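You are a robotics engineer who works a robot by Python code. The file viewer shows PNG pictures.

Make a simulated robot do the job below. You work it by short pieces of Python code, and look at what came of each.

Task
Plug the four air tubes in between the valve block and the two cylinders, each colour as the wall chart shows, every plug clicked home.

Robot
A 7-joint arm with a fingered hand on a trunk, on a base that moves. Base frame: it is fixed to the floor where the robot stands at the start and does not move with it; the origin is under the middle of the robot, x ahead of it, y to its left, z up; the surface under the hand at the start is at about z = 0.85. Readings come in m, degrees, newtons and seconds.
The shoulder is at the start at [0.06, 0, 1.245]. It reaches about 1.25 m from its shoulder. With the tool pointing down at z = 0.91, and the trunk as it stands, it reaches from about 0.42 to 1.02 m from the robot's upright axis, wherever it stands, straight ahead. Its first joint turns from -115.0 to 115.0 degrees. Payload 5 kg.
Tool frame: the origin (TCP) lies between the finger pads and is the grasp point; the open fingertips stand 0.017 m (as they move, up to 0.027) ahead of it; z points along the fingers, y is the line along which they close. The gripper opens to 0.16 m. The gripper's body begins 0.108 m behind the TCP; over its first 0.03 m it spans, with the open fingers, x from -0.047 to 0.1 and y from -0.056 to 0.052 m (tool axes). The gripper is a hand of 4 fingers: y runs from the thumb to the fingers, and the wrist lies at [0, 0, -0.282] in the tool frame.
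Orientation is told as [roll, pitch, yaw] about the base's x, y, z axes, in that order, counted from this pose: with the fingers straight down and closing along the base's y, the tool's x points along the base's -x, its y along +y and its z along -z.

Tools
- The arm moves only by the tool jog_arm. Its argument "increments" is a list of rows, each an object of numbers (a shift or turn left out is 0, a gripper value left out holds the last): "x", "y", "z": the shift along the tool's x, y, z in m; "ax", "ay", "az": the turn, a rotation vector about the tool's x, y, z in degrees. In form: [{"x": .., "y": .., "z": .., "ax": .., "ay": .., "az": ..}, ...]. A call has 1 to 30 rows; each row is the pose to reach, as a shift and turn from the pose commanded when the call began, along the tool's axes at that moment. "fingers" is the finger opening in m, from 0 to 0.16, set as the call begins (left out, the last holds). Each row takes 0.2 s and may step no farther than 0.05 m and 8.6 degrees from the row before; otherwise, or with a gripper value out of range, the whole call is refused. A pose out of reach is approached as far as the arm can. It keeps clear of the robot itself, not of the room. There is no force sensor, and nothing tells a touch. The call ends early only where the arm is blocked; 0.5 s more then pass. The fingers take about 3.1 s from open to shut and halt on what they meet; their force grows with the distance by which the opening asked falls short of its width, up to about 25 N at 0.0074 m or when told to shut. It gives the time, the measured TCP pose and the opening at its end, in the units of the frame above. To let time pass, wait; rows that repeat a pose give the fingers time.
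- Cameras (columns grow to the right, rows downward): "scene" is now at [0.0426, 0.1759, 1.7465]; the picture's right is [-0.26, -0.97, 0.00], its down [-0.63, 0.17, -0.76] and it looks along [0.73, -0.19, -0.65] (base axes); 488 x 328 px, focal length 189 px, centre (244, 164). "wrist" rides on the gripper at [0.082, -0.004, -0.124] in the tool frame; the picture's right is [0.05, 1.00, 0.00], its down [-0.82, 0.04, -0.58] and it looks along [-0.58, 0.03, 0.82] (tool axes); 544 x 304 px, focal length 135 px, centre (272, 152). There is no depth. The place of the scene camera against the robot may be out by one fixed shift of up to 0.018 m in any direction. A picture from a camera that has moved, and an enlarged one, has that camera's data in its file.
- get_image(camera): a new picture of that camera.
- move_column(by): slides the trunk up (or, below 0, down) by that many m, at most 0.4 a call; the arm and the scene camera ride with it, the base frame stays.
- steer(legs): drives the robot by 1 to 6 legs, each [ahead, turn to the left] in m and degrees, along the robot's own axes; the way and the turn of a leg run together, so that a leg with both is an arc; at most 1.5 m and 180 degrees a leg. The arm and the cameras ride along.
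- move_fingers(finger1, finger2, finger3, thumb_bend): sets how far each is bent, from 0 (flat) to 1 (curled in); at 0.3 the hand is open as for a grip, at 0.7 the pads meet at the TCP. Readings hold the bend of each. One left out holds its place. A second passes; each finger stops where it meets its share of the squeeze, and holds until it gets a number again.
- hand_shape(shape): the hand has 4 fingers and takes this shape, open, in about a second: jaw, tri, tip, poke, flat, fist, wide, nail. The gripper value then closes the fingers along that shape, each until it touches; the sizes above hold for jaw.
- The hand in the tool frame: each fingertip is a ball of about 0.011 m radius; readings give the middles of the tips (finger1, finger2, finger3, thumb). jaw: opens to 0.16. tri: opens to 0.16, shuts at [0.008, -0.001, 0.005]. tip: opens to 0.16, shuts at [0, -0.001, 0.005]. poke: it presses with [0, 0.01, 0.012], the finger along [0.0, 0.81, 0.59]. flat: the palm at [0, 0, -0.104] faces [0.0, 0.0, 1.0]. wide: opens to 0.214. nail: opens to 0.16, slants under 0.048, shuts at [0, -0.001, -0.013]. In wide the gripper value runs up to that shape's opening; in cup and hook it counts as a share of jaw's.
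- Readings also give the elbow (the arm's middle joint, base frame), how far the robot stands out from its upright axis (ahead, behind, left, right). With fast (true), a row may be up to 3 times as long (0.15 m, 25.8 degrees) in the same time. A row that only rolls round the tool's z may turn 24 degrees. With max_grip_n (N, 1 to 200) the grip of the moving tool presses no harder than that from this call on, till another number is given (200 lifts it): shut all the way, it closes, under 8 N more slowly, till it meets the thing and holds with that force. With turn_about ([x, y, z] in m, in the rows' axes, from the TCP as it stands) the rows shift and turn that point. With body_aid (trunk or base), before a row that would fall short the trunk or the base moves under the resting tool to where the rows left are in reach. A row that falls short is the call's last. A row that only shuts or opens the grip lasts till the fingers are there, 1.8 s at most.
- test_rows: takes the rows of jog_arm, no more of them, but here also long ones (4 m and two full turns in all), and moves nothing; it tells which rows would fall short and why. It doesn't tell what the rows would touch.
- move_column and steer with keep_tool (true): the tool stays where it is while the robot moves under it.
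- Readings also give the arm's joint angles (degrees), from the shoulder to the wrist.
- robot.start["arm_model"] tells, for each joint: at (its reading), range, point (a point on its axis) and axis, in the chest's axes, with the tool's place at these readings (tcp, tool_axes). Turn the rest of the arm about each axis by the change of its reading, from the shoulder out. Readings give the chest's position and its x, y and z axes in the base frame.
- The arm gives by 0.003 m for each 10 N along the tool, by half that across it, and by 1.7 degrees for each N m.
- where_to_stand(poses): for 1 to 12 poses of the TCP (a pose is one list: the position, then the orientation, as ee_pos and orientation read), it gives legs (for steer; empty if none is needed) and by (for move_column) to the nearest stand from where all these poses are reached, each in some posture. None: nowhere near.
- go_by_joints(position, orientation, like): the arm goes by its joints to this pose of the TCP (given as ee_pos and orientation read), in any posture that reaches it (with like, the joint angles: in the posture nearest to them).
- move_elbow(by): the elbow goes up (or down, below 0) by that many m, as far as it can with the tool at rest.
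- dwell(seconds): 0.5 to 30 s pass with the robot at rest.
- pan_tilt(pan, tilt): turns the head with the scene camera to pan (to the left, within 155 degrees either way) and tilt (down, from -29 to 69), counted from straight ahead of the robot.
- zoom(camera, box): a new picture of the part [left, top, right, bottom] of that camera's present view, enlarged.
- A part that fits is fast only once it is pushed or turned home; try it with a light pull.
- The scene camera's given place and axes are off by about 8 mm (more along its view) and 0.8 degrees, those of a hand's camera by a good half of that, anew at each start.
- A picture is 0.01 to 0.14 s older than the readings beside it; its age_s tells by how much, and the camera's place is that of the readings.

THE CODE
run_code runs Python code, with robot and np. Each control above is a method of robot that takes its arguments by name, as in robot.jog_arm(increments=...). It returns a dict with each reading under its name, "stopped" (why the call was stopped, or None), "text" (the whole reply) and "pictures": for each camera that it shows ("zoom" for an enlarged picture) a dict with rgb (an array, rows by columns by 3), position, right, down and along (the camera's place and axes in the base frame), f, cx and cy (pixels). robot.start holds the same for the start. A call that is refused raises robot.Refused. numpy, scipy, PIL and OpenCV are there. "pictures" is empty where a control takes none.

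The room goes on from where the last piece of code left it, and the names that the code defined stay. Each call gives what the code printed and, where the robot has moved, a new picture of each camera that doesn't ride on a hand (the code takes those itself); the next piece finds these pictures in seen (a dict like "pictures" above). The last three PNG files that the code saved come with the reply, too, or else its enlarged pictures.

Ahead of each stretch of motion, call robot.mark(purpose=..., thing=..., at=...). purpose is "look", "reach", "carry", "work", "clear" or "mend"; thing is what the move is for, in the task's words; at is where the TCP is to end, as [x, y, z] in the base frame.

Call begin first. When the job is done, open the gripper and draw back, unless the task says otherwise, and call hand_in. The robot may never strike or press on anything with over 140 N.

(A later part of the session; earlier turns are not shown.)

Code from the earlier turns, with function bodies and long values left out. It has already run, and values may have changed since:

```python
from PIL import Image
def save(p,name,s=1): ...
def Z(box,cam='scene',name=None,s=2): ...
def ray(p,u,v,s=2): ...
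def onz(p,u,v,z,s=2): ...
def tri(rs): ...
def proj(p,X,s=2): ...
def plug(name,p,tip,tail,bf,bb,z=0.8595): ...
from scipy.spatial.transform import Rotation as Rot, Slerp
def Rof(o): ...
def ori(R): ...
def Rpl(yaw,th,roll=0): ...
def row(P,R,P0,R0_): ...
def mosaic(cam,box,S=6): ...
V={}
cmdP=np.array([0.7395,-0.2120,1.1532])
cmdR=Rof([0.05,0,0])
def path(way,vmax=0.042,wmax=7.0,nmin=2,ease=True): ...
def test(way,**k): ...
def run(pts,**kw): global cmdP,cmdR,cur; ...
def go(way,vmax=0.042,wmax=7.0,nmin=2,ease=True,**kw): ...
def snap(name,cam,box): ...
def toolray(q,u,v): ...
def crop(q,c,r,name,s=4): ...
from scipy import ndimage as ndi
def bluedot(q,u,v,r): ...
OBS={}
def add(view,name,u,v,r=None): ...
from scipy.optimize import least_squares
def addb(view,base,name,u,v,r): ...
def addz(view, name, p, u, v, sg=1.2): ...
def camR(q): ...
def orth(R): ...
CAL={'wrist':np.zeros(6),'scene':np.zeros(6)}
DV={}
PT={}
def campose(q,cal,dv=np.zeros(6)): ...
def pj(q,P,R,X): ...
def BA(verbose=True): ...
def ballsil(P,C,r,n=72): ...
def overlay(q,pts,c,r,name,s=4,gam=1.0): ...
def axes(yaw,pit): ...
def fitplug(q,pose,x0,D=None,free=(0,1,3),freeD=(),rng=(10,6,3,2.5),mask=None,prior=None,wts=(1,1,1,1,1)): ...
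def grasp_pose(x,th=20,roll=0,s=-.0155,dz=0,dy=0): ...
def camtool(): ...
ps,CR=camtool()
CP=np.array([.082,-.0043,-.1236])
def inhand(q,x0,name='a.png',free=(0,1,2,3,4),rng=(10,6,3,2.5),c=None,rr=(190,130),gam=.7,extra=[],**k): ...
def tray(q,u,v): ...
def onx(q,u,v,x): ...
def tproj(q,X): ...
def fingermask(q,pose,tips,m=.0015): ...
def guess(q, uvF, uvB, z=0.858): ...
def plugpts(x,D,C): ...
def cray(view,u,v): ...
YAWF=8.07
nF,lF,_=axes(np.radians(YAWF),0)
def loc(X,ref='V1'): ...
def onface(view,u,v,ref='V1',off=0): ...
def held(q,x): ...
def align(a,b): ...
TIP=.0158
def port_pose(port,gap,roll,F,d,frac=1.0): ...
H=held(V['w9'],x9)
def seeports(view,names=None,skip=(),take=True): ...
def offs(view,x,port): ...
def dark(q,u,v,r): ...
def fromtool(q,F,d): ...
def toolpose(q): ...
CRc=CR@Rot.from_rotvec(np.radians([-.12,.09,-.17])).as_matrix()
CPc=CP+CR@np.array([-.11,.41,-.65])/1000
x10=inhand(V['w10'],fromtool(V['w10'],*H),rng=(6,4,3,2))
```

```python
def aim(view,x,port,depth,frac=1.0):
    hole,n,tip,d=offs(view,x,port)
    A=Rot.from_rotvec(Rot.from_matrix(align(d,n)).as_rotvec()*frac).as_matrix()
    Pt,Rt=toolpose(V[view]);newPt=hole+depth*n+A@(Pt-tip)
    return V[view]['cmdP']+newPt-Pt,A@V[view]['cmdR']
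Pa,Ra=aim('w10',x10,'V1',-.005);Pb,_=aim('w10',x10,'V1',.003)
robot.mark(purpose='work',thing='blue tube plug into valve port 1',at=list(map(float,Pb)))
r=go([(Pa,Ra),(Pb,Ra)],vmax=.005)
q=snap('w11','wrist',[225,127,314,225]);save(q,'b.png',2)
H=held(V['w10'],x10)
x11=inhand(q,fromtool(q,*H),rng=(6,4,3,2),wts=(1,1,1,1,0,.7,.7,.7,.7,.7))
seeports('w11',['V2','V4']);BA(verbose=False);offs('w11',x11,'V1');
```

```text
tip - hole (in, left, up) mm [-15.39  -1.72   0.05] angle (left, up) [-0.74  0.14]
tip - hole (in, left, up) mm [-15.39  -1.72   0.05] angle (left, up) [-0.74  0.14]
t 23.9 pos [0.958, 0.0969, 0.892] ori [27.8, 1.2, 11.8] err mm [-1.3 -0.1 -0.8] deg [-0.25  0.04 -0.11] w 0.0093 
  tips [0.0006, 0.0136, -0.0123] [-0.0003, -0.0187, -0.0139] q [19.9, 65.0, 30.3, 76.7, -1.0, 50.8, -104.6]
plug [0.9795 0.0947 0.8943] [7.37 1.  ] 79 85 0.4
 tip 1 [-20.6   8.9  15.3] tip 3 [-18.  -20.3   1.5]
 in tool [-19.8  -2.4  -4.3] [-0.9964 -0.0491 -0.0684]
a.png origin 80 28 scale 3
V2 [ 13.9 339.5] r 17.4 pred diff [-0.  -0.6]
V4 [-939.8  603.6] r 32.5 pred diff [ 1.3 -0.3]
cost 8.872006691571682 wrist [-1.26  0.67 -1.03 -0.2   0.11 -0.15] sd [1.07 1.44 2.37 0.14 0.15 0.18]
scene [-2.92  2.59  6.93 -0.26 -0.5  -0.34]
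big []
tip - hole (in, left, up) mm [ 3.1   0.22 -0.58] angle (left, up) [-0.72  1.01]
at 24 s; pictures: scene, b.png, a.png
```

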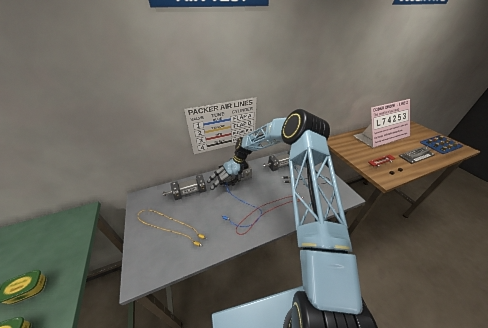

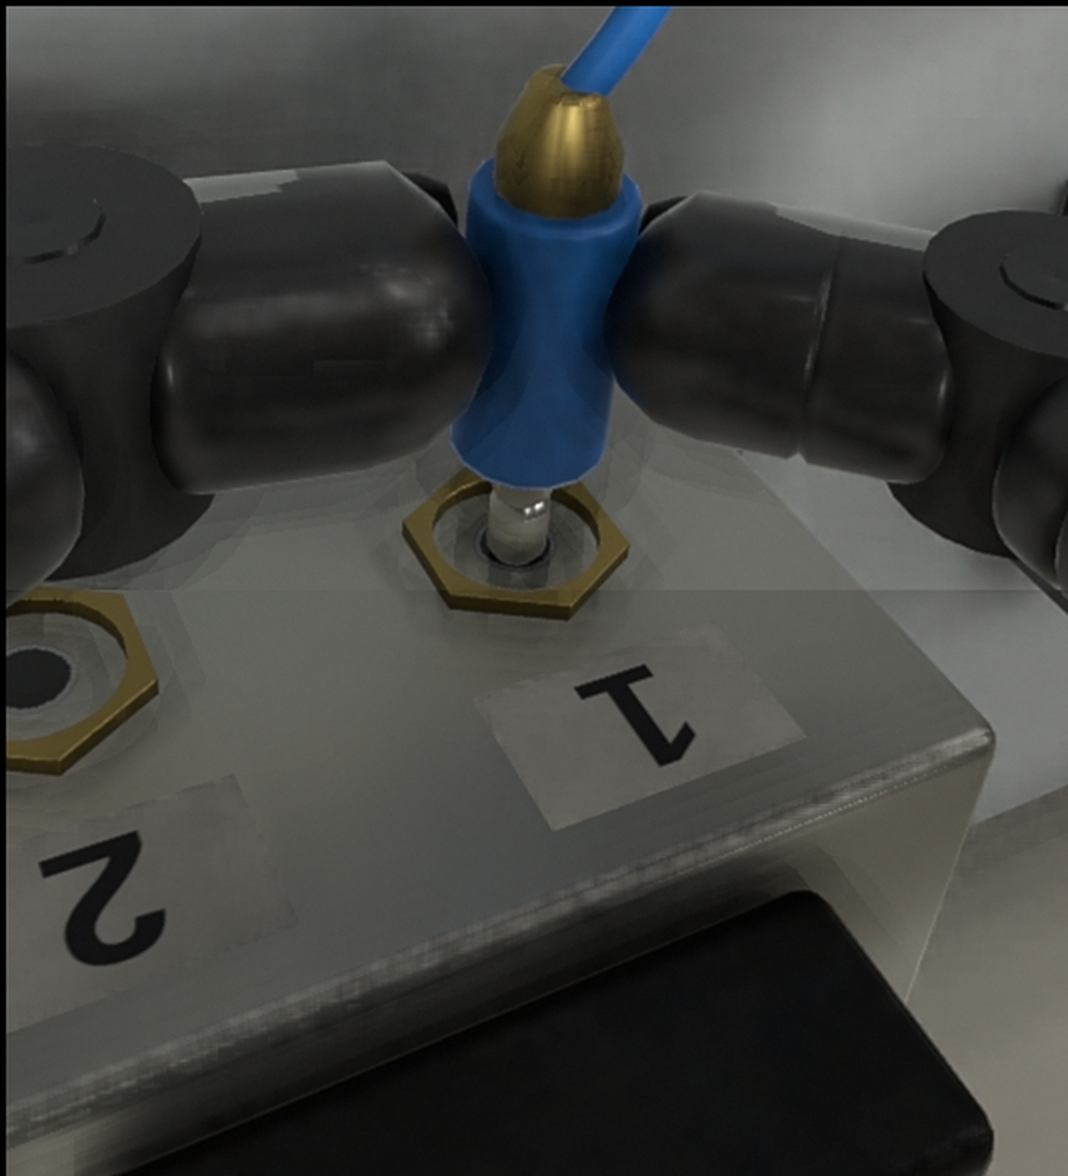

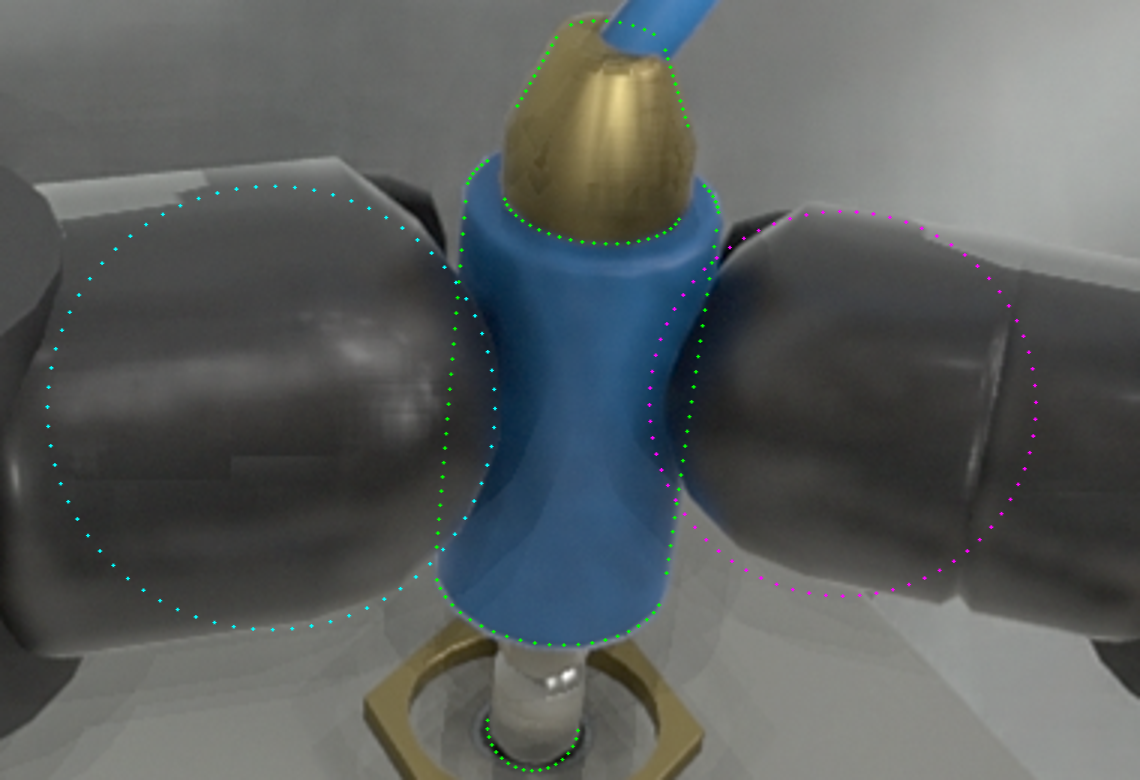

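```python
NOPIN=(1,1,1,1,0,.7,.7,.7,.7,.7)
def check(view,port,H,ports,name='a.png',save_=None):
    q=snap(view,'wrist',[225,127,314,176])
    x=inhand(q,fromtool(q,*H),rng=(9,6,4,3,2),wts=NOPIN,name=name)
    seeports(view,ports);DV[view]=pnp(view)
    offs(view,x,port);return x
def pnp(view):
    q=V[view];ks=[k for k in OBS if k[0]==view]
    def f(dv):
        ps=campose(q,CAL['wrist'],dv)
        return np.concatenate([(pj(q,*ps,PT[k[1]])[0]-OBS[k][:2])/OBS[k][2] for k in ks]+[dv[:3]/.0004,dv[3:]/np.radians(.08)])
    dv=least_squares(f,np.zeros(6),x_scale=.001,loss='soft_l1').x;print('dv',np.round(dv*np.r_[[1000]*3,[57.3]*3],2));return dv
r=go([(cmdP+.007*nF+[0,0,.0003],cmdR)],vmax=.0035)
x12=check('w12','V1',H,['V2','V4'])
```

```text
t 24.9 pos [0.9664, 0.0987, 0.8925] ori [27.7, 1.1, 11.8] err mm [ 0.2  0.7 -0.6] deg [-0.33 -0.08 -0.11] w 0.0082 
  tips [0.0003, 0.0123, -0.0117] [-0.0003, -0.0187, -0.0139] q [19.5, 65.6, 30.2, 75.1, -1.1, 51.7, -104.4]
plug [0.9793 0.0889 0.902 ] [11.02 -8.04] 38 60 0.59
 tip 1 [-11.9  14.7   3.9] tip 3 [ -9.5 -13.8  -8.5]
 in tool [-10.9  -3.2 -14. ] [-0.9927 -0.066   0.101 ]
a.png origin 78 27 scale 3
V2 [ 34.1 289.4] r 21.4 pred diff [ 22.2 -22. ]
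V4 [-974.5  559.5] r 33.1 pred diff [ 14.6 -13.9]
dv [ 4.63 -3.07  0.02  0.9   0.01 -0.13]
tip - hole (in, left, up) mm [ 6.01 -8.36  4.44] angle (left, up) [ 2.91 -7.85]
at 25 s; pictures: scene, a.png
```

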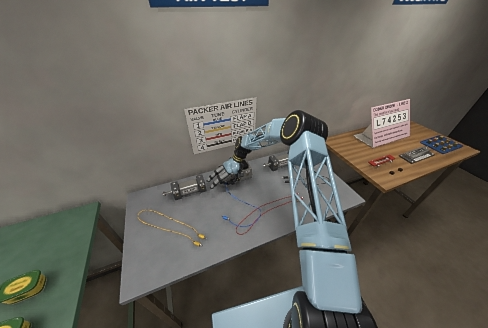

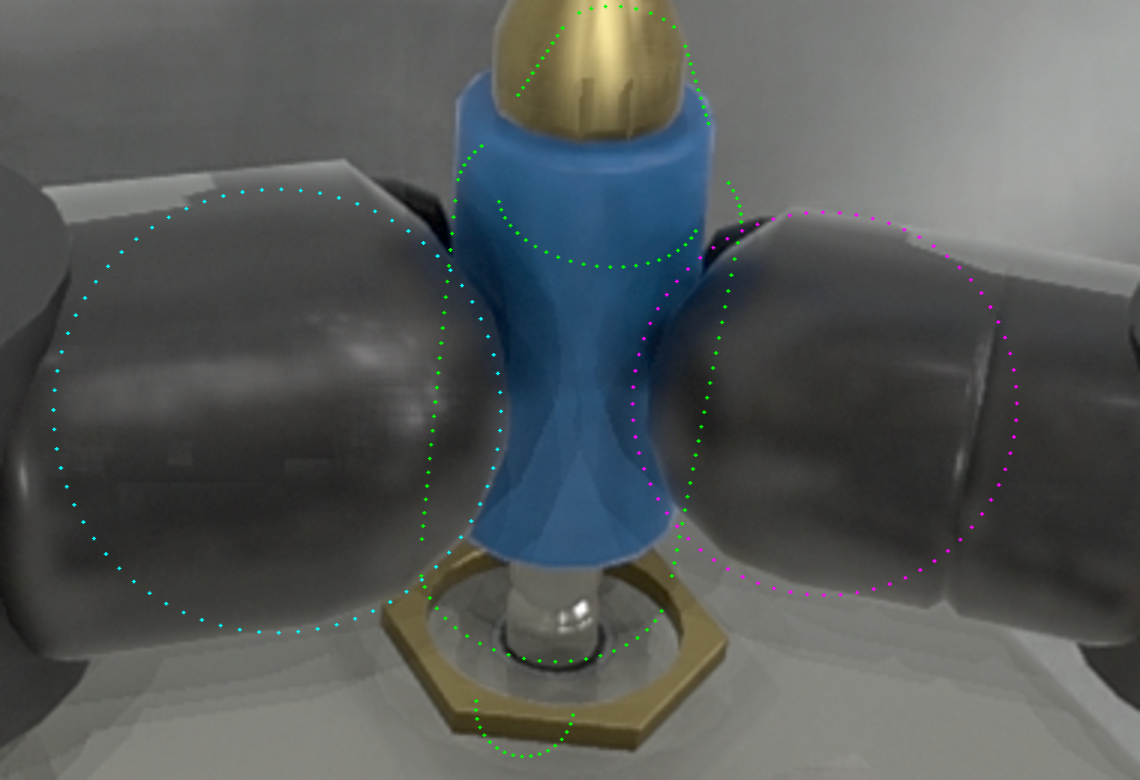

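```python
for k in [k for k in OBS if k[0]=='w12']: del OBS[k]
DV.pop('w12')
q=snap('w12','wrist',[212,118,301,200]);save(q,'b.png',2)
x12=inhand(q,fromtool(q,[-.013,-.0025,-.003],[-1,-.02,-.06]),rng=(12,9,6,4,3,2),wts=NOPIN)
seeports('w12',['V2','V4']);DV['w12']=pnp('w12');offs('w12',x12,'V1');
s=snap('s12','scene',[205,160,260,200]);save(s,'c.png',3)
```

```text
plug [0.9824 0.0959 0.8922] [7.26 6.47] 82 87 0.38
 tip 1 [-14.4   7.3  17. ] tip 3 [-13.3 -21.    4.2]
 in tool [-15.6  -2.2  -2.5] [-0.9883 -0.0054 -0.1525]
a.png origin 157 54 scale 3
V2 [111.9 343.7] r 21.4 pred diff [ 22.  -21.8]
V4 [-896.5  613.5] r 33.1 pred diff [ 14.6 -13.9]
dv [ 4.58 -3.04  0.02  0.88  0.01 -0.12]
tip - hole (in, left, up) mm [10.14 -2.71 -1.26] angle (left, up) [-1.03  6.55]
at 25 s; pictures: b.png, a.png, c.png
```

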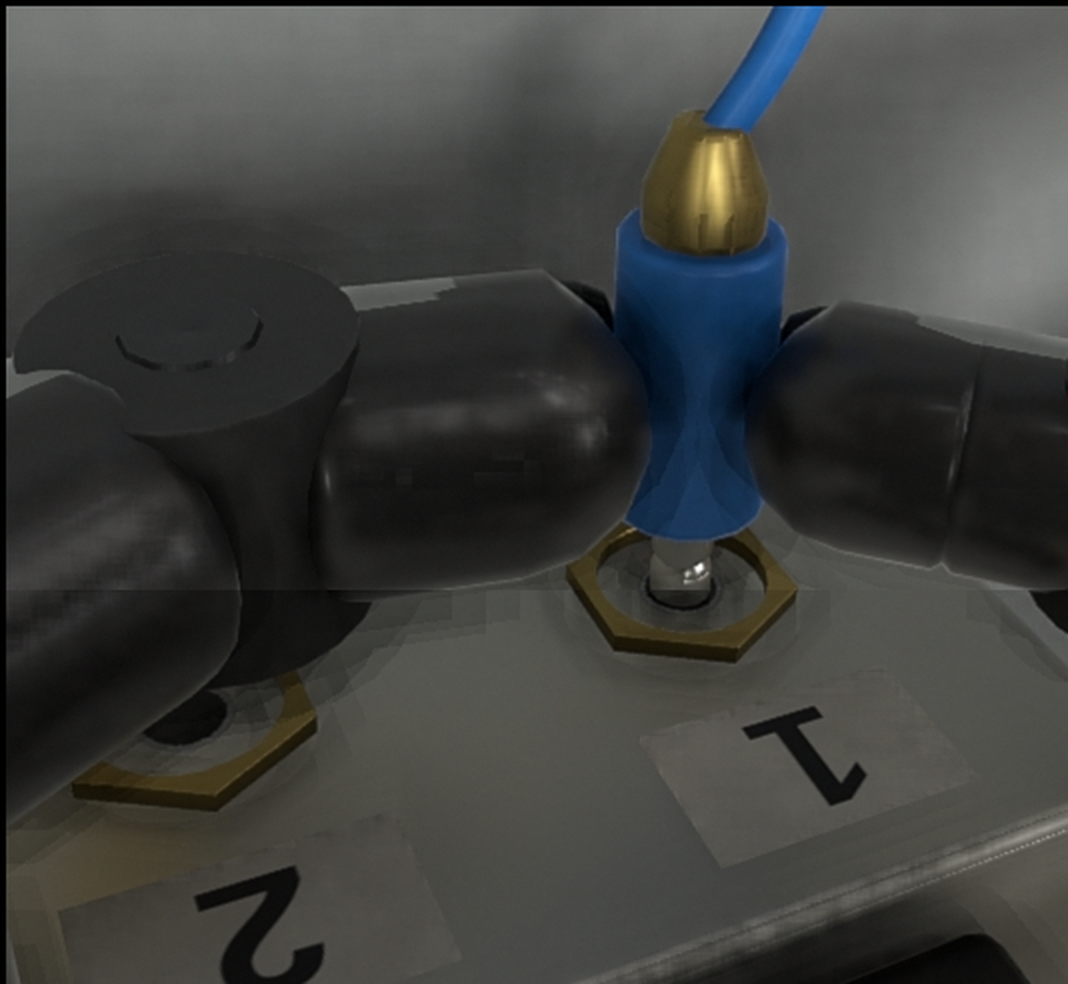

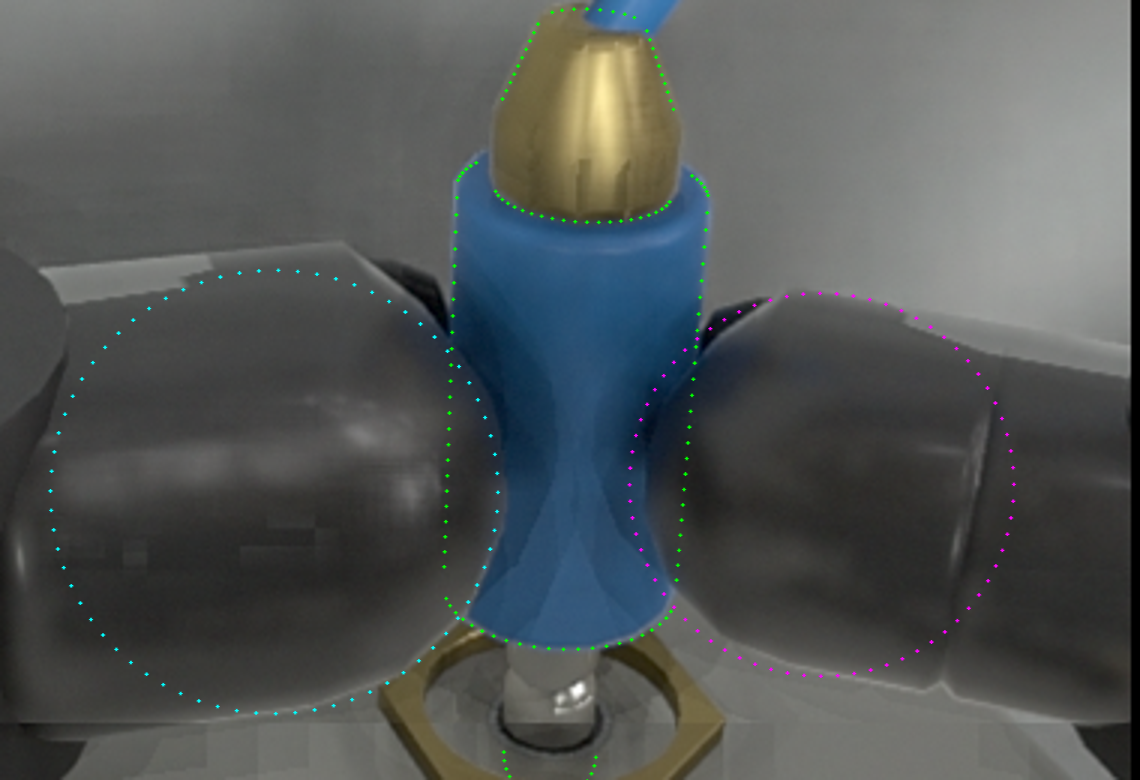

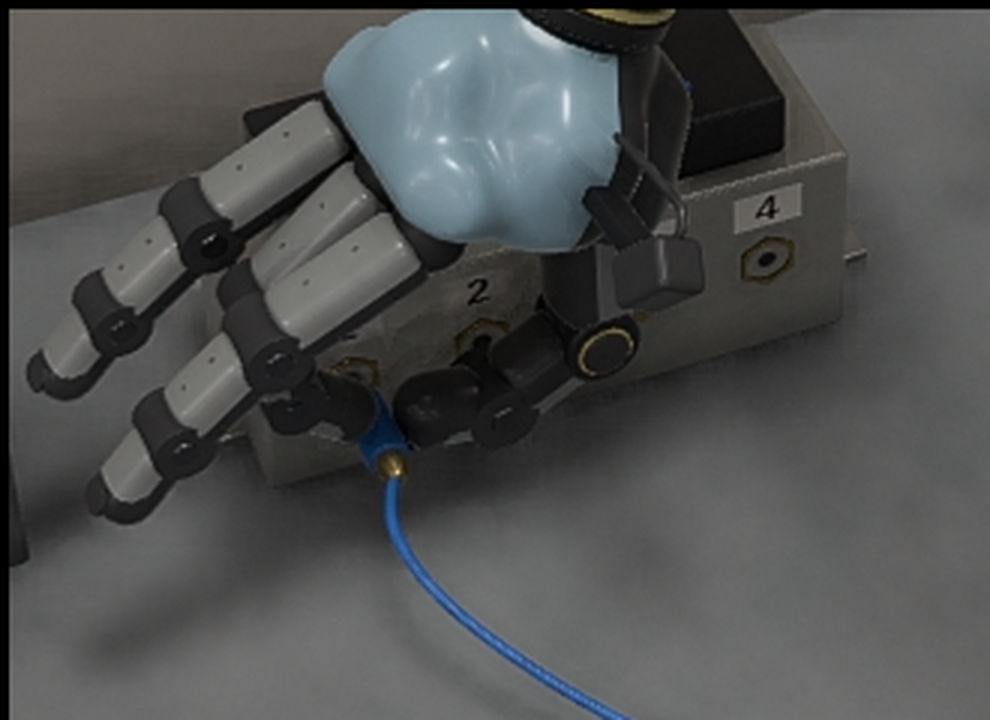

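```python
for k in [k for k in OBS if k[0]=='w12']: del OBS[k]
DV['w12']=np.zeros(6);offs('w12',x12,'V1')
H12=held(V['w12'],x12)
def check(view,port,H,ports=(),name='a.png',rng=(9,6,4,3,2),box=[225,120,314,169],**k):
    q=snap(view,'wrist',box)
    x=inhand(q,fromtool(q,*H),rng=rng,name=name,**{'wts':NOPIN,**k});DV[view]=np.zeros(6)
    if ports: seeports(view,ports);DV[view]=pnp(view)
    offs(view,x,port);Pt,Rt=toolpose(q);print('tool-cmd (in,left,up)',np.round(np.array([nF,lF,[0,0,1]])@(Pt-cmdP)*1e3,1));return x
r=run([(cmdP,cmdR)],fingers=0.0,max_grip_n=15);print(r['fingertips'])
x13=check('w13','V1',H12)
```

```text
tip - hole (in, left, up) mm [ 6.04  1.03 -1.26] angle (left, up) [-0.81  6.45]
t 25.6 pos [0.9665, 0.0987, 0.8927] ori [27.7, 1.1, 11.7] err mm [ 0.3  0.7 -0.4] deg [-0.33 -0.08 -0.21] w 0.0064 
  tips [0.0003, 0.0123, -0.0117] [0.0002, -0.018, -0.0136] q [19.5, 65.6, 30.2, 75.1, -1.0, 51.6, -104.4]
[[0.0295, 0.1053, -0.0011], [0.0003, 0.0123, -0.0117], [-0.029, 0.1044, 0.0007], [0.0002, -0.018, -0.0136]]
plug [0.9823 0.0959 0.8921] [6.6  7.57] 79 85 0.33
 tip 1 [-13.9   7.1  17.6] tip 3 [-13.2 -20.5   4.9]
 in tool [-15.4  -2.3  -2.2] [-0.9848 -0.0064 -0.1738]
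a.png origin 78 40 scale 3
tip - hole (in, left, up) mm [ 5.95  0.84 -1.02] angle (left, up) [-1.46  7.55]
tool-cmd (in,left,up) [ 0.1 -2.2 -1.5]
at 26 s; pictures: scene, a.png
```

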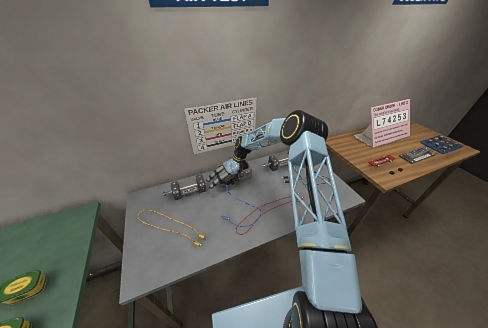

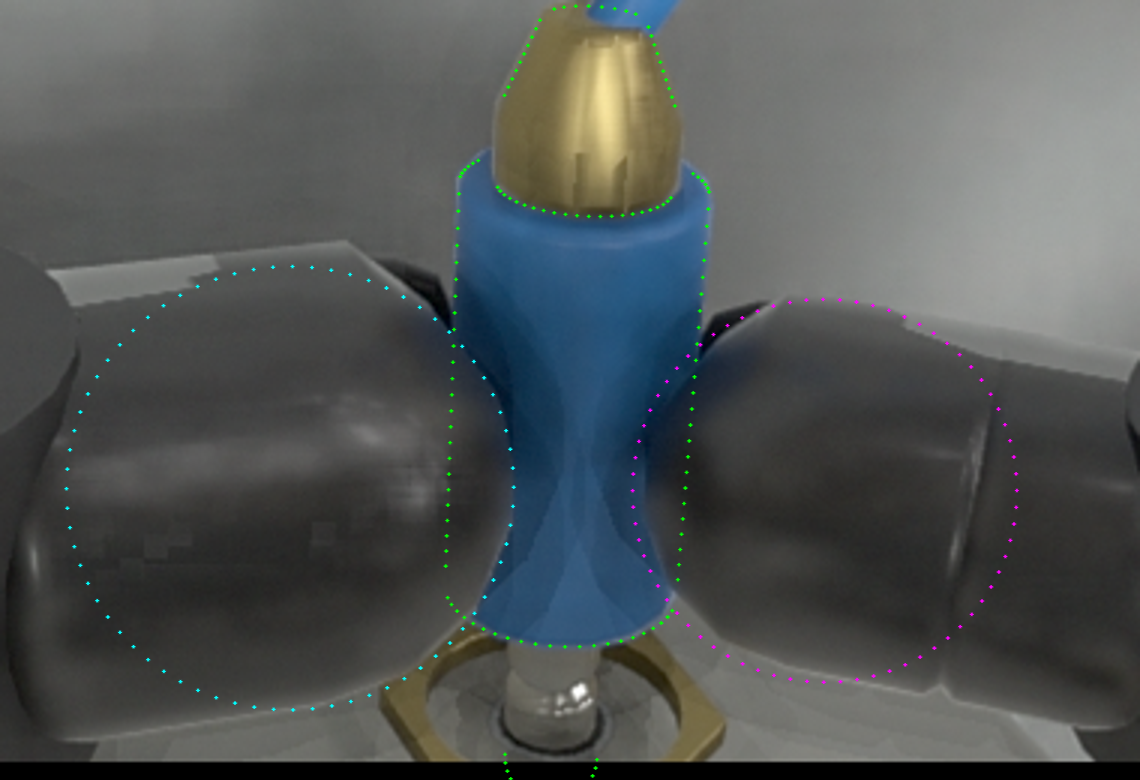

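```python
H13=held(V['w13'],x13)
r=go([(cmdP+.005*nF+[0,0,.0008],cmdR)],vmax=.0025)
x14=check('w14','V1',H13,rng=(16,12,9,6,4,3,2))
```

```text
t 26.6 pos [0.9696, 0.0971, 0.8915] ori [27.8, 1.2, 11.8] err mm [-1.6 -1.6 -2.4] deg [-0.25  0.04 -0.11] w 0.0051 
  tips [0.0003, 0.0123, -0.0117] [-0.0002, -0.0182, -0.0131] q [19.3, 65.9, 30.2, 74.2, -1.1, 52.2, -104.3]
plug [0.9853 0.0956 0.8921] [6.72 6.72] 81 86 0.41
 tip 1 [-13.8   6.6  17.7] tip 3 [-12.8 -20.9   4.5]
 in tool [-15.2  -2.   -1.6] [-0.9869 -0.0097 -0.1612]
a.png origin 80 38 scale 3
tip - hole (in, left, up) mm [ 8.9   0.15 -1.25] angle (left, up) [-1.34  6.71]
tool-cmd (in,left,up) [-1.7 -3.4 -1.9]
at 27 s; pictures: scene, a.png
```

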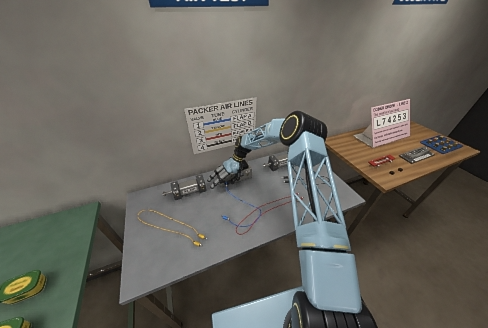

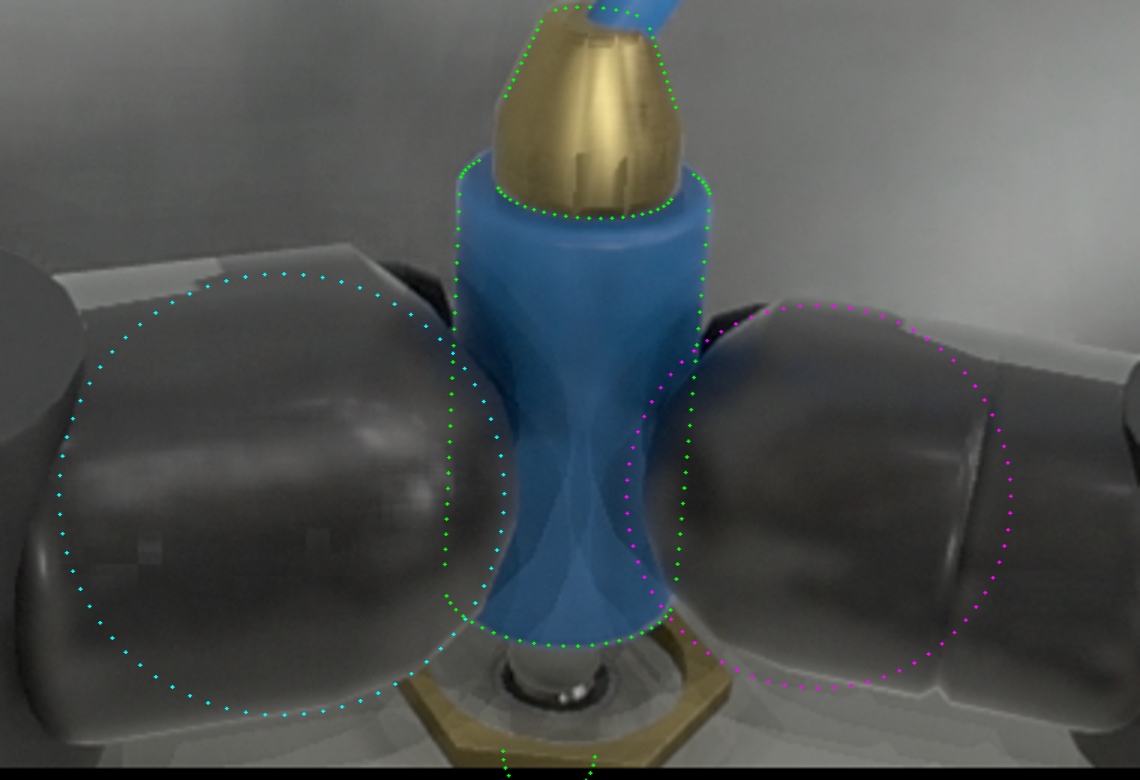

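```python
H14=held(V['w14'],x14)
r=go([(cmdP+.005*nF+.0005*lF+[0,0,.0015],cmdR)],vmax=.0025)
x15=check('w15','V1',H14,rng=(12,9,6,4,3,2),box=[225,122,314,171])
```

```text
t 27.5 pos [0.9734, 0.0982, 0.8935] ori [28.0, 1.2, 11.1] err mm [-2.7 -1.7 -1.9] deg [-0.05  0.08 -0.81] w 0.0047 
  tips [0.0003, 0.0123, -0.0117] [-0.0002, -0.0182, -0.0131] q [19.1, 66.1, 30.2, 73.7, -0.9, 52.3, -103.9]
plug [0.9864 0.0954 0.8936] [5.57 6.34] 82 87 0.35
 tip 1 [-11.7   7.4  16.8] tip 3 [-10.3 -20.1   3.4]
 in tool [-12.7  -2.4  -2.4] [-0.9871 -0.0215 -0.1587]
a.png origin 80 17 scale 3
tip - hole (in, left, up) mm [ 9.98 -0.51  0.09] angle (left, up) [-2.49  6.32]
tool-cmd (in,left,up) [-3.2 -3.3 -2.5]
at 28 s; pictures: scene, a.png
```

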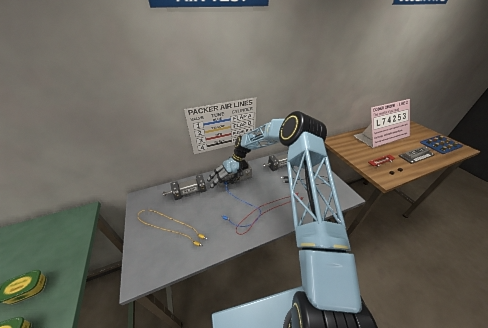

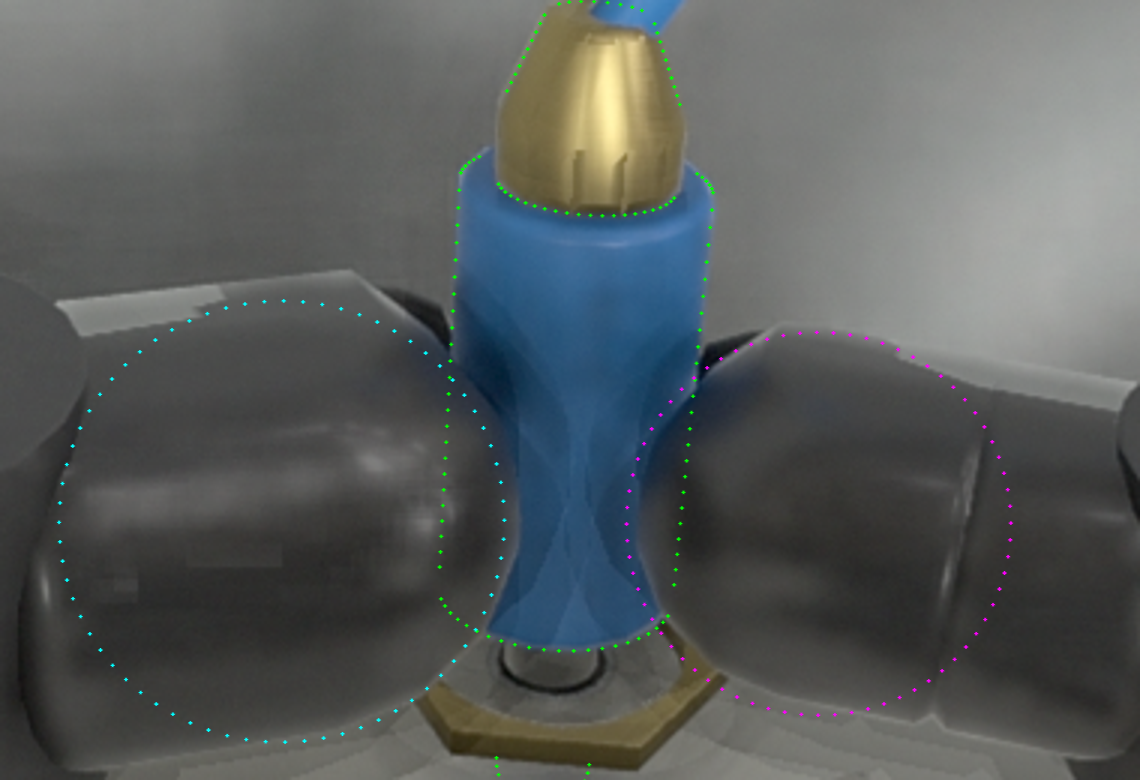

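```python
PIN=np.array([0,-.0022,-.013])
BIAS=np.array([-.0006,-.002,-.0015])   # measured tool minus commanded, (in,left,up), in free air here
B3=np.array([nF,lF,[0,0,1.]])
Rr=Rpl(YAWF-1,0,28)@Rot.from_euler('y',-6,degrees=True).as_matrix()
print(Rr[:,2]@nF)
Rr=Rpl(YAWF-1,0,28)@Rot.from_euler('y',-6 if Rr[:,2]@nF>0 else 6,degrees=True).as_matrix();print(Rr[:,2]@nF,ori(Rr))
Pr=PT['V1']-.027*nF+[0,0,-.0012]-Rr@PIN-BIAS@B3
robot.mark(purpose='mend',thing='blue tube plug in valve port 1',at=list(map(float,Pr)))
p0=cmdP-.0025*nF
pts=[(p0,cmdR),(p0,cmdR)];keep=(cmdP,cmdR);cmdP=p0;pts+=path([(Pr,Rr)],vmax=.006,wmax=3);cmdP,cmdR=keep
r=run(pts,fingers=0.022)
q=snap('w16','wrist',[212,125,301,200]);save(q,'b.png',2)
x0=np.r_[PT['V1']-.006*nF,np.radians(YAWF),np.radians(3)]
x16=inhand(q,x0,rng=(14,9,6,4,3,2),wts=NOPIN);DV['w16']=np.zeros(6);offs('w16',x16,'V1');
```

```text
0.11266106725170125
0.11266106725170125 [28.1307 -5.2955  4.2451]
t 29.4 pos [0.9665, 0.102, 0.8849] ori [28.1, -5.5, 4.4] err mm [ 0.4 -0.4 -0.2] deg [-0.02 -0.21  0.15] w 0.0225 
  tips [-0.0009, 0.0204, -0.0117] [0.0008, -0.0243, -0.014] q [22.5, 63.3, 31.7, 84.1, 1.1, 37.3, -103.4]
plug [0.9882 0.0975 0.8942] [6.13 4.69] 124 128 0.43
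 tip 1 [-20.8  18.2  12.8] tip 3 [-23.5 -22.3  -6.2]
 in tool [-22.1  -1.2  -8.4] [-0.9995  0.0196  0.0261]
a.png origin 158 67 scale 3
tip - hole (in, left, up) mm [12.04  1.48  0.27] angle (left, up) [-1.94  4.69]
at 29 s; pictures: scene, b.png, a.png
```

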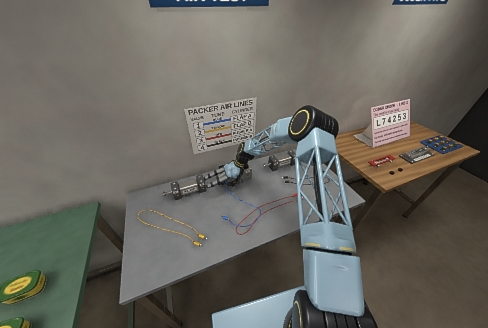

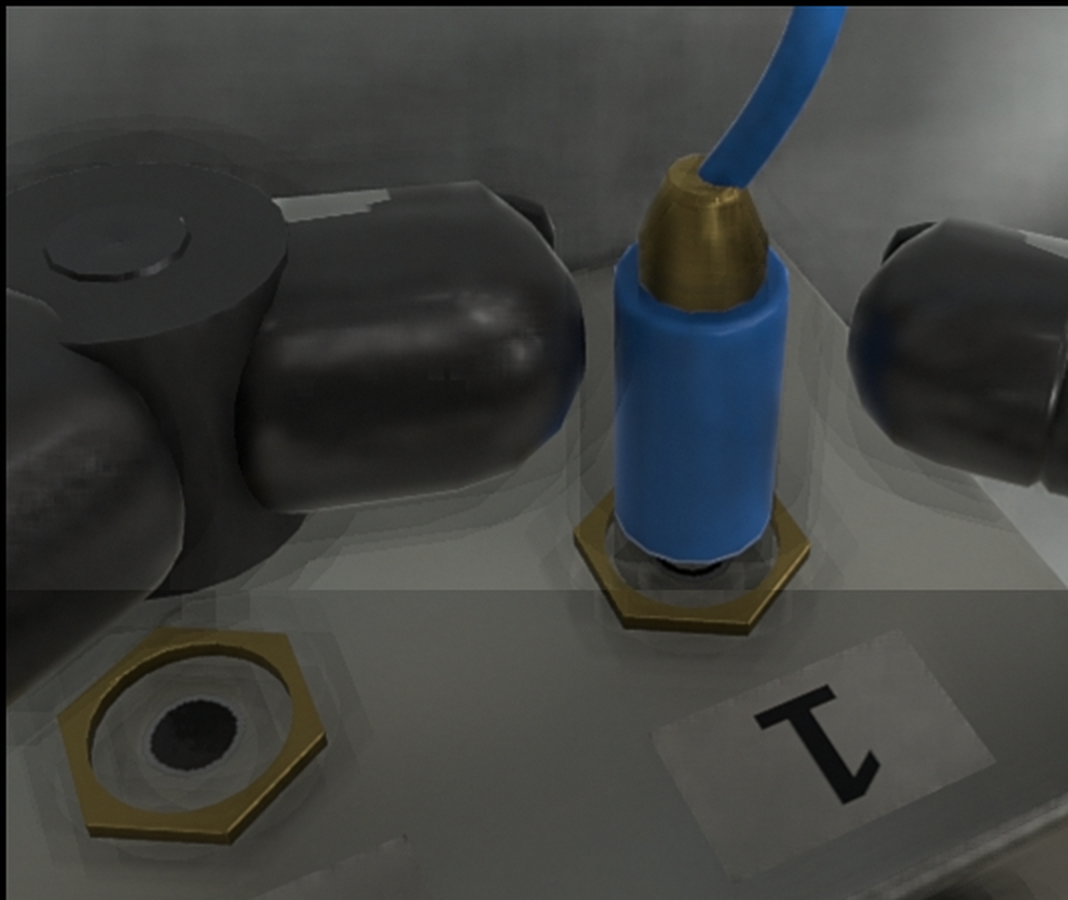

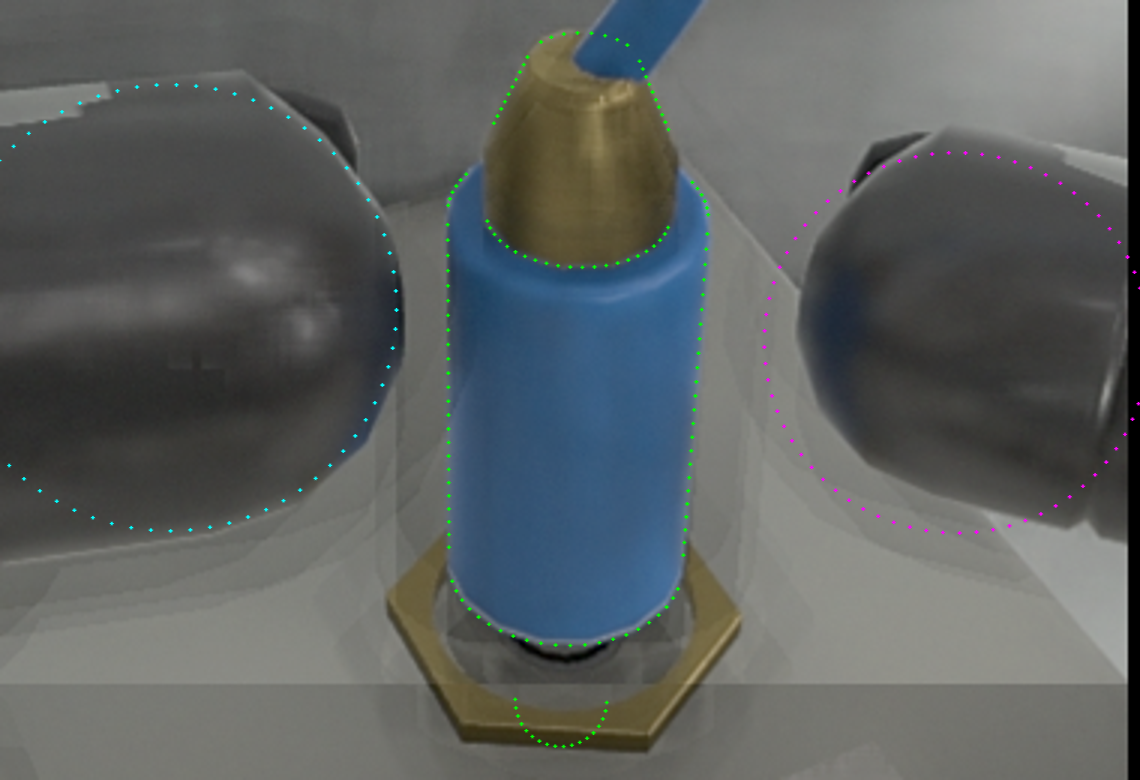

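```python
seeports('w16',['V2','V4']);DV['w16']=pnp('w16');hole,n,tip,d=offs('w16',x16,'V1')
def fit_in_port(view,port,x0,name='a.png'):
    q=V[view];P,R=campose(q,CAL['wrist']);P2,R2=campose(q,CAL['wrist'],DV[view]);hole=P+R@(R2.T@(PT[port]-P2))
    def prior(x):
        d=axes(x[3],x[4])[0];e=x[:3]+d*((hole+.003*nF-x[:3])@nF)/(d@nF)-hole
        return np.array([e@lF,e[2]])/.0003*3
    x=inhand(q,x0,rng=(5,3,2),wts=NOPIN,prior=prior,name=name);offs(view,x,port);return x
x16=fit_in_port('w16','V1',x16)
```

```text
V2 [ 97.  367.6] r 18.8 pred diff [8.1 0.2]
V4 [-791.3  701.5] r 31.7 pred diff [15.4 -0.3]
dv [-0.15 -1.22 -0.35  0.04  0.01 -0.03]
tip - hole (in, left, up) mm [11.72  0.26 -0.09] angle (left, up) [-1.97  4.68]
plug [0.9881 0.0974 0.8943] [6.11 4.66] 125 128 0.44
 tip 1 [-20.8  18.2  12.7] tip 3 [-23.4 -22.3  -6.3]
 in tool [-22.   -1.2  -8.5] [-0.9995  0.0191  0.0265]
a.png origin 158 67 scale 3
tip - hole (in, left, up) mm [11.64  0.21 -0.04] angle (left, up) [-1.99  4.65]
at 29 s; pictures: a.png
```

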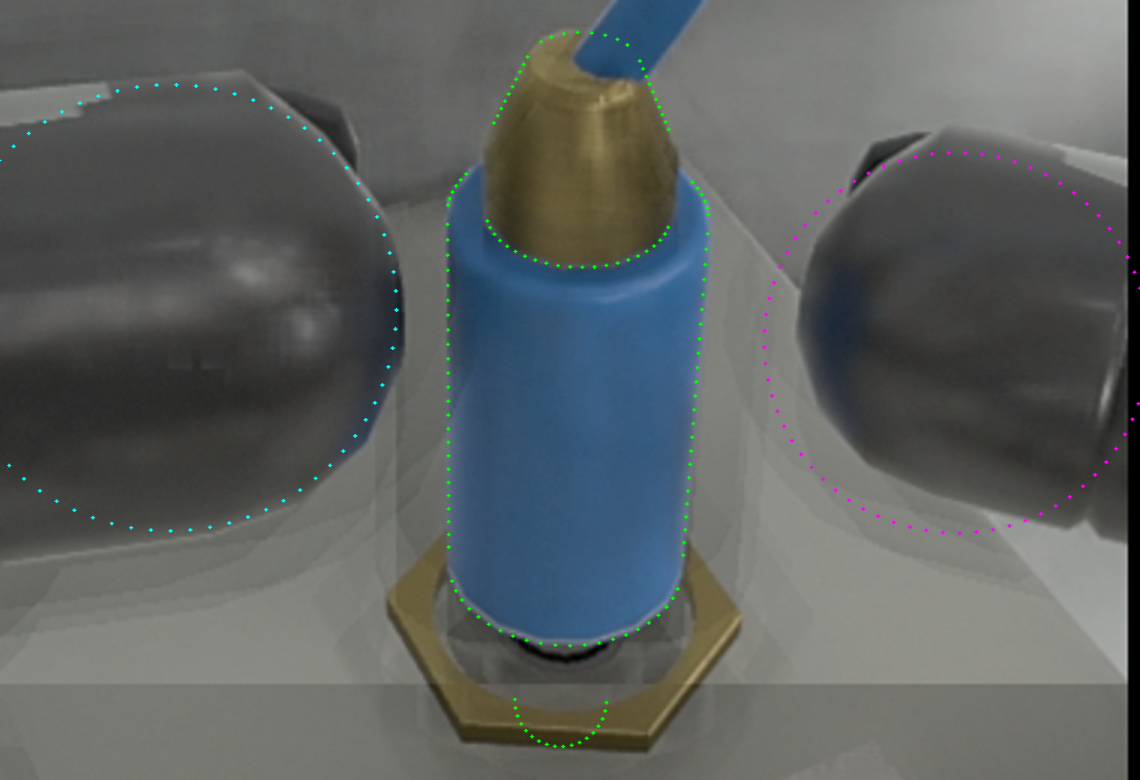

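```python
hole,n,tip,d=offs('w16',x16,'V1');Pt,Rt=toolpose(V['w16'])
sh=cmdR@np.array([-.0005,.0005,.0038])
r=go([(cmdP+sh,cmdR)],nmin=1)
r=run([(cmdP,cmdR)],fingers=0.0,max_grip_n=25)
A=align(d,n);piv=hole+.003*n+(cmdP-(Pt+sh))
Pl=piv+A@(cmdP-piv);Rl=A@cmdR
robot.mark(purpose='work',thing='blue tube plug into valve port 1',at=list(map(float,Pl+.0065*nF)))
r=go([(Pl+.001*nF,Rl),(Pl+.0065*nF,Rl)],vmax=.0025,wmax=2.5)
H=(np.array([-.0215,-.002,-.0123]),np.array([-1,.019,.026]))
x17=check('w17','V1',H,ports=['V4'],rng=(14,9,6,4,3,2),box=[225,127,314,176])
```

```text
tip - hole (in, left, up) mm [11.64  0.21 -0.04] angle (left, up) [-1.99  4.65]
t 30.0 pos [0.9668, 0.104, 0.88] ori [28.2, -5.3, 4.4] err mm [ 0.1 -0.7 -2.1] deg [0.07 0.   0.16] w 0.0224 
  tips [-0.0002, 0.022, -0.0114] [0.0008, -0.0243, -0.014] q [22.2, 63.6, 31.6, 83.8, 1.0, 37.2, -103.3]
t 31.5 pos [0.9667, 0.1039, 0.8797] ori [28.2, -5.3, 4.4] err mm [ 0.  -0.8 -2.4] deg [0.07 0.   0.16] w 0.0085 
  tips [-0.0001, 0.0113, -0.013] [-0.0001, -0.0173, -0.0143] q [22.3, 63.7, 31.7, 83.8, 1.0, 37.2, -103.3]
t 32.8 pos [0.9672, 0.1025, 0.8819] ori [27.8, -0.7, 6.4] err mm [-4.8 -2.  -2.4] deg [-0.09 -0.06  0.15] w 0.008 
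  tips [-0.0001, 0.0113, -0.013] [-0.0001, -0.0173, -0.0143] q [20.1, 64.9, 30.2, 78.8, 0.3, 44.9, -101.6]
plug [0.9879 0.0976 0.8946] [ 7.66 -0.72] 56 57 0.4
 tip 1 [-20.   12.2   4.2] tip 3 [-20.3 -13.7  -8. ]
 in tool [-20.3  -1.2 -14.3] [-0.9994  0.0104  0.0336]
a.png origin 81 68 scale 3
V4 [-974.8  714.8] r 34.5 pred diff [22.9 -8.8]
dv [-0.09 -1.35  0.32 -0.03 -0.01 -0.02]
tip - hole (in, left, up) mm [11.55  0.7  -0.52] angle (left, up) [-0.44 -0.71]
tool-cmd (in,left,up) [-5.1 -0.7 -2.1]
at 33 s; pictures: scene, a.png
```

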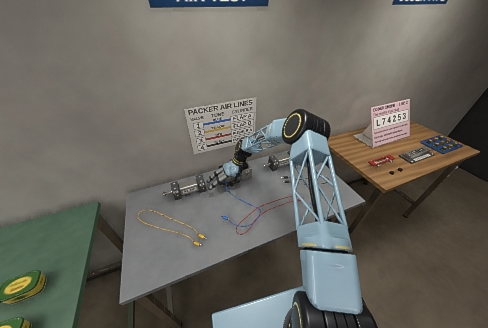

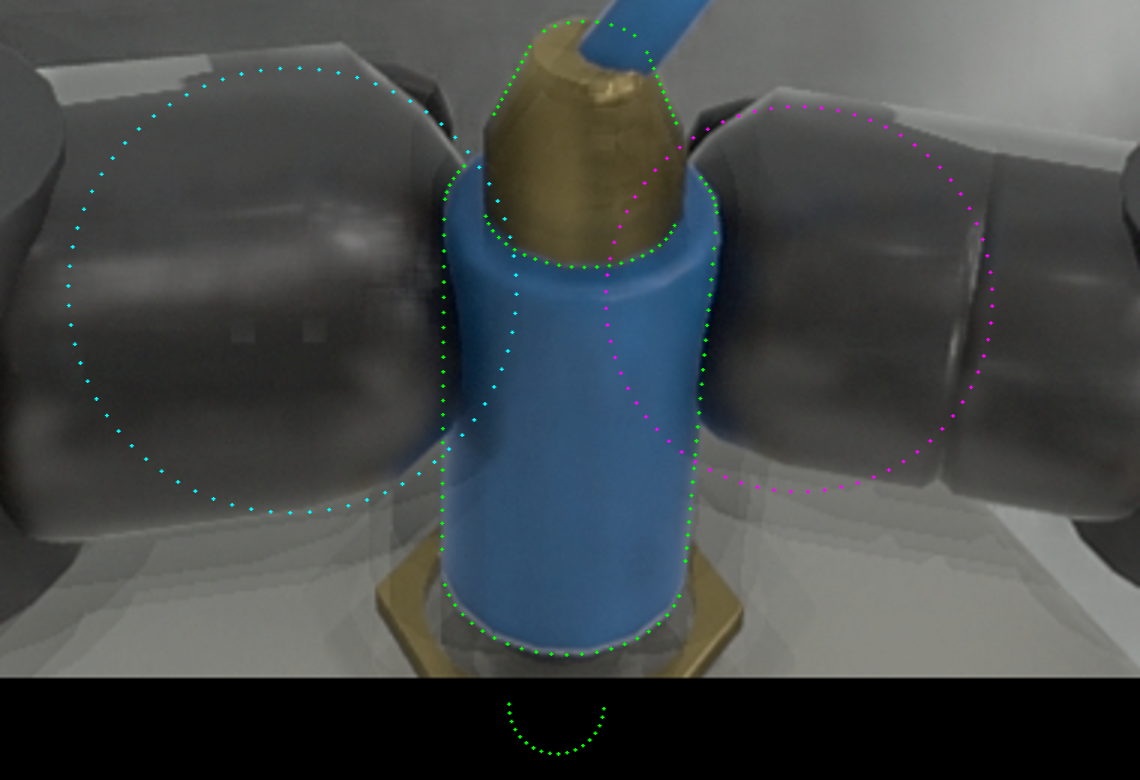

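```python
H17=held(V['w17'],x17)
r=go([(cmdP+.003*nF,cmdR)],vmax=.0015)
x18=check('w18','V1',H17,ports=['V4'],rng=(14,9,6,4,3,2),box=[225,132,314,181])
```

```text
t 33.5 pos [0.9679, 0.1026, 0.8815] ori [27.8, -0.7, 6.3] err mm [-7.  -2.3 -2.8] deg [-0.09 -0.06  0.05] w 0.0081 
  tips [-0.0001, 0.0113, -0.013] [-0.0001, -0.0173, -0.0143] q [20.0, 65.1, 30.2, 78.5, 0.3, 44.9, -101.6]
plug [0.9899 0.0973 0.8944] [ 7.71 -0.13] 53 57 0.42
 tip 1 [-19.7  12.2   4.1] tip 3 [-20.1 -13.7  -8.2]
 in tool [-20.   -1.1 -14.6] [-0.9995  0.0147  0.0268]
a.png origin 82 38 scale 3
V4 [-990.1  683.5] r 34.9 pred diff [25. -9.]
dv [-0.11 -1.45  0.29 -0.02 -0.01 -0.03]
tip - hole (in, left, up) mm [13.44  0.08 -0.6 ] angle (left, up) [-0.38 -0.13]
tool-cmd (in,left,up) [-5.8 -1.2 -2.6]
at 34 s; pictures: scene, a.png
```

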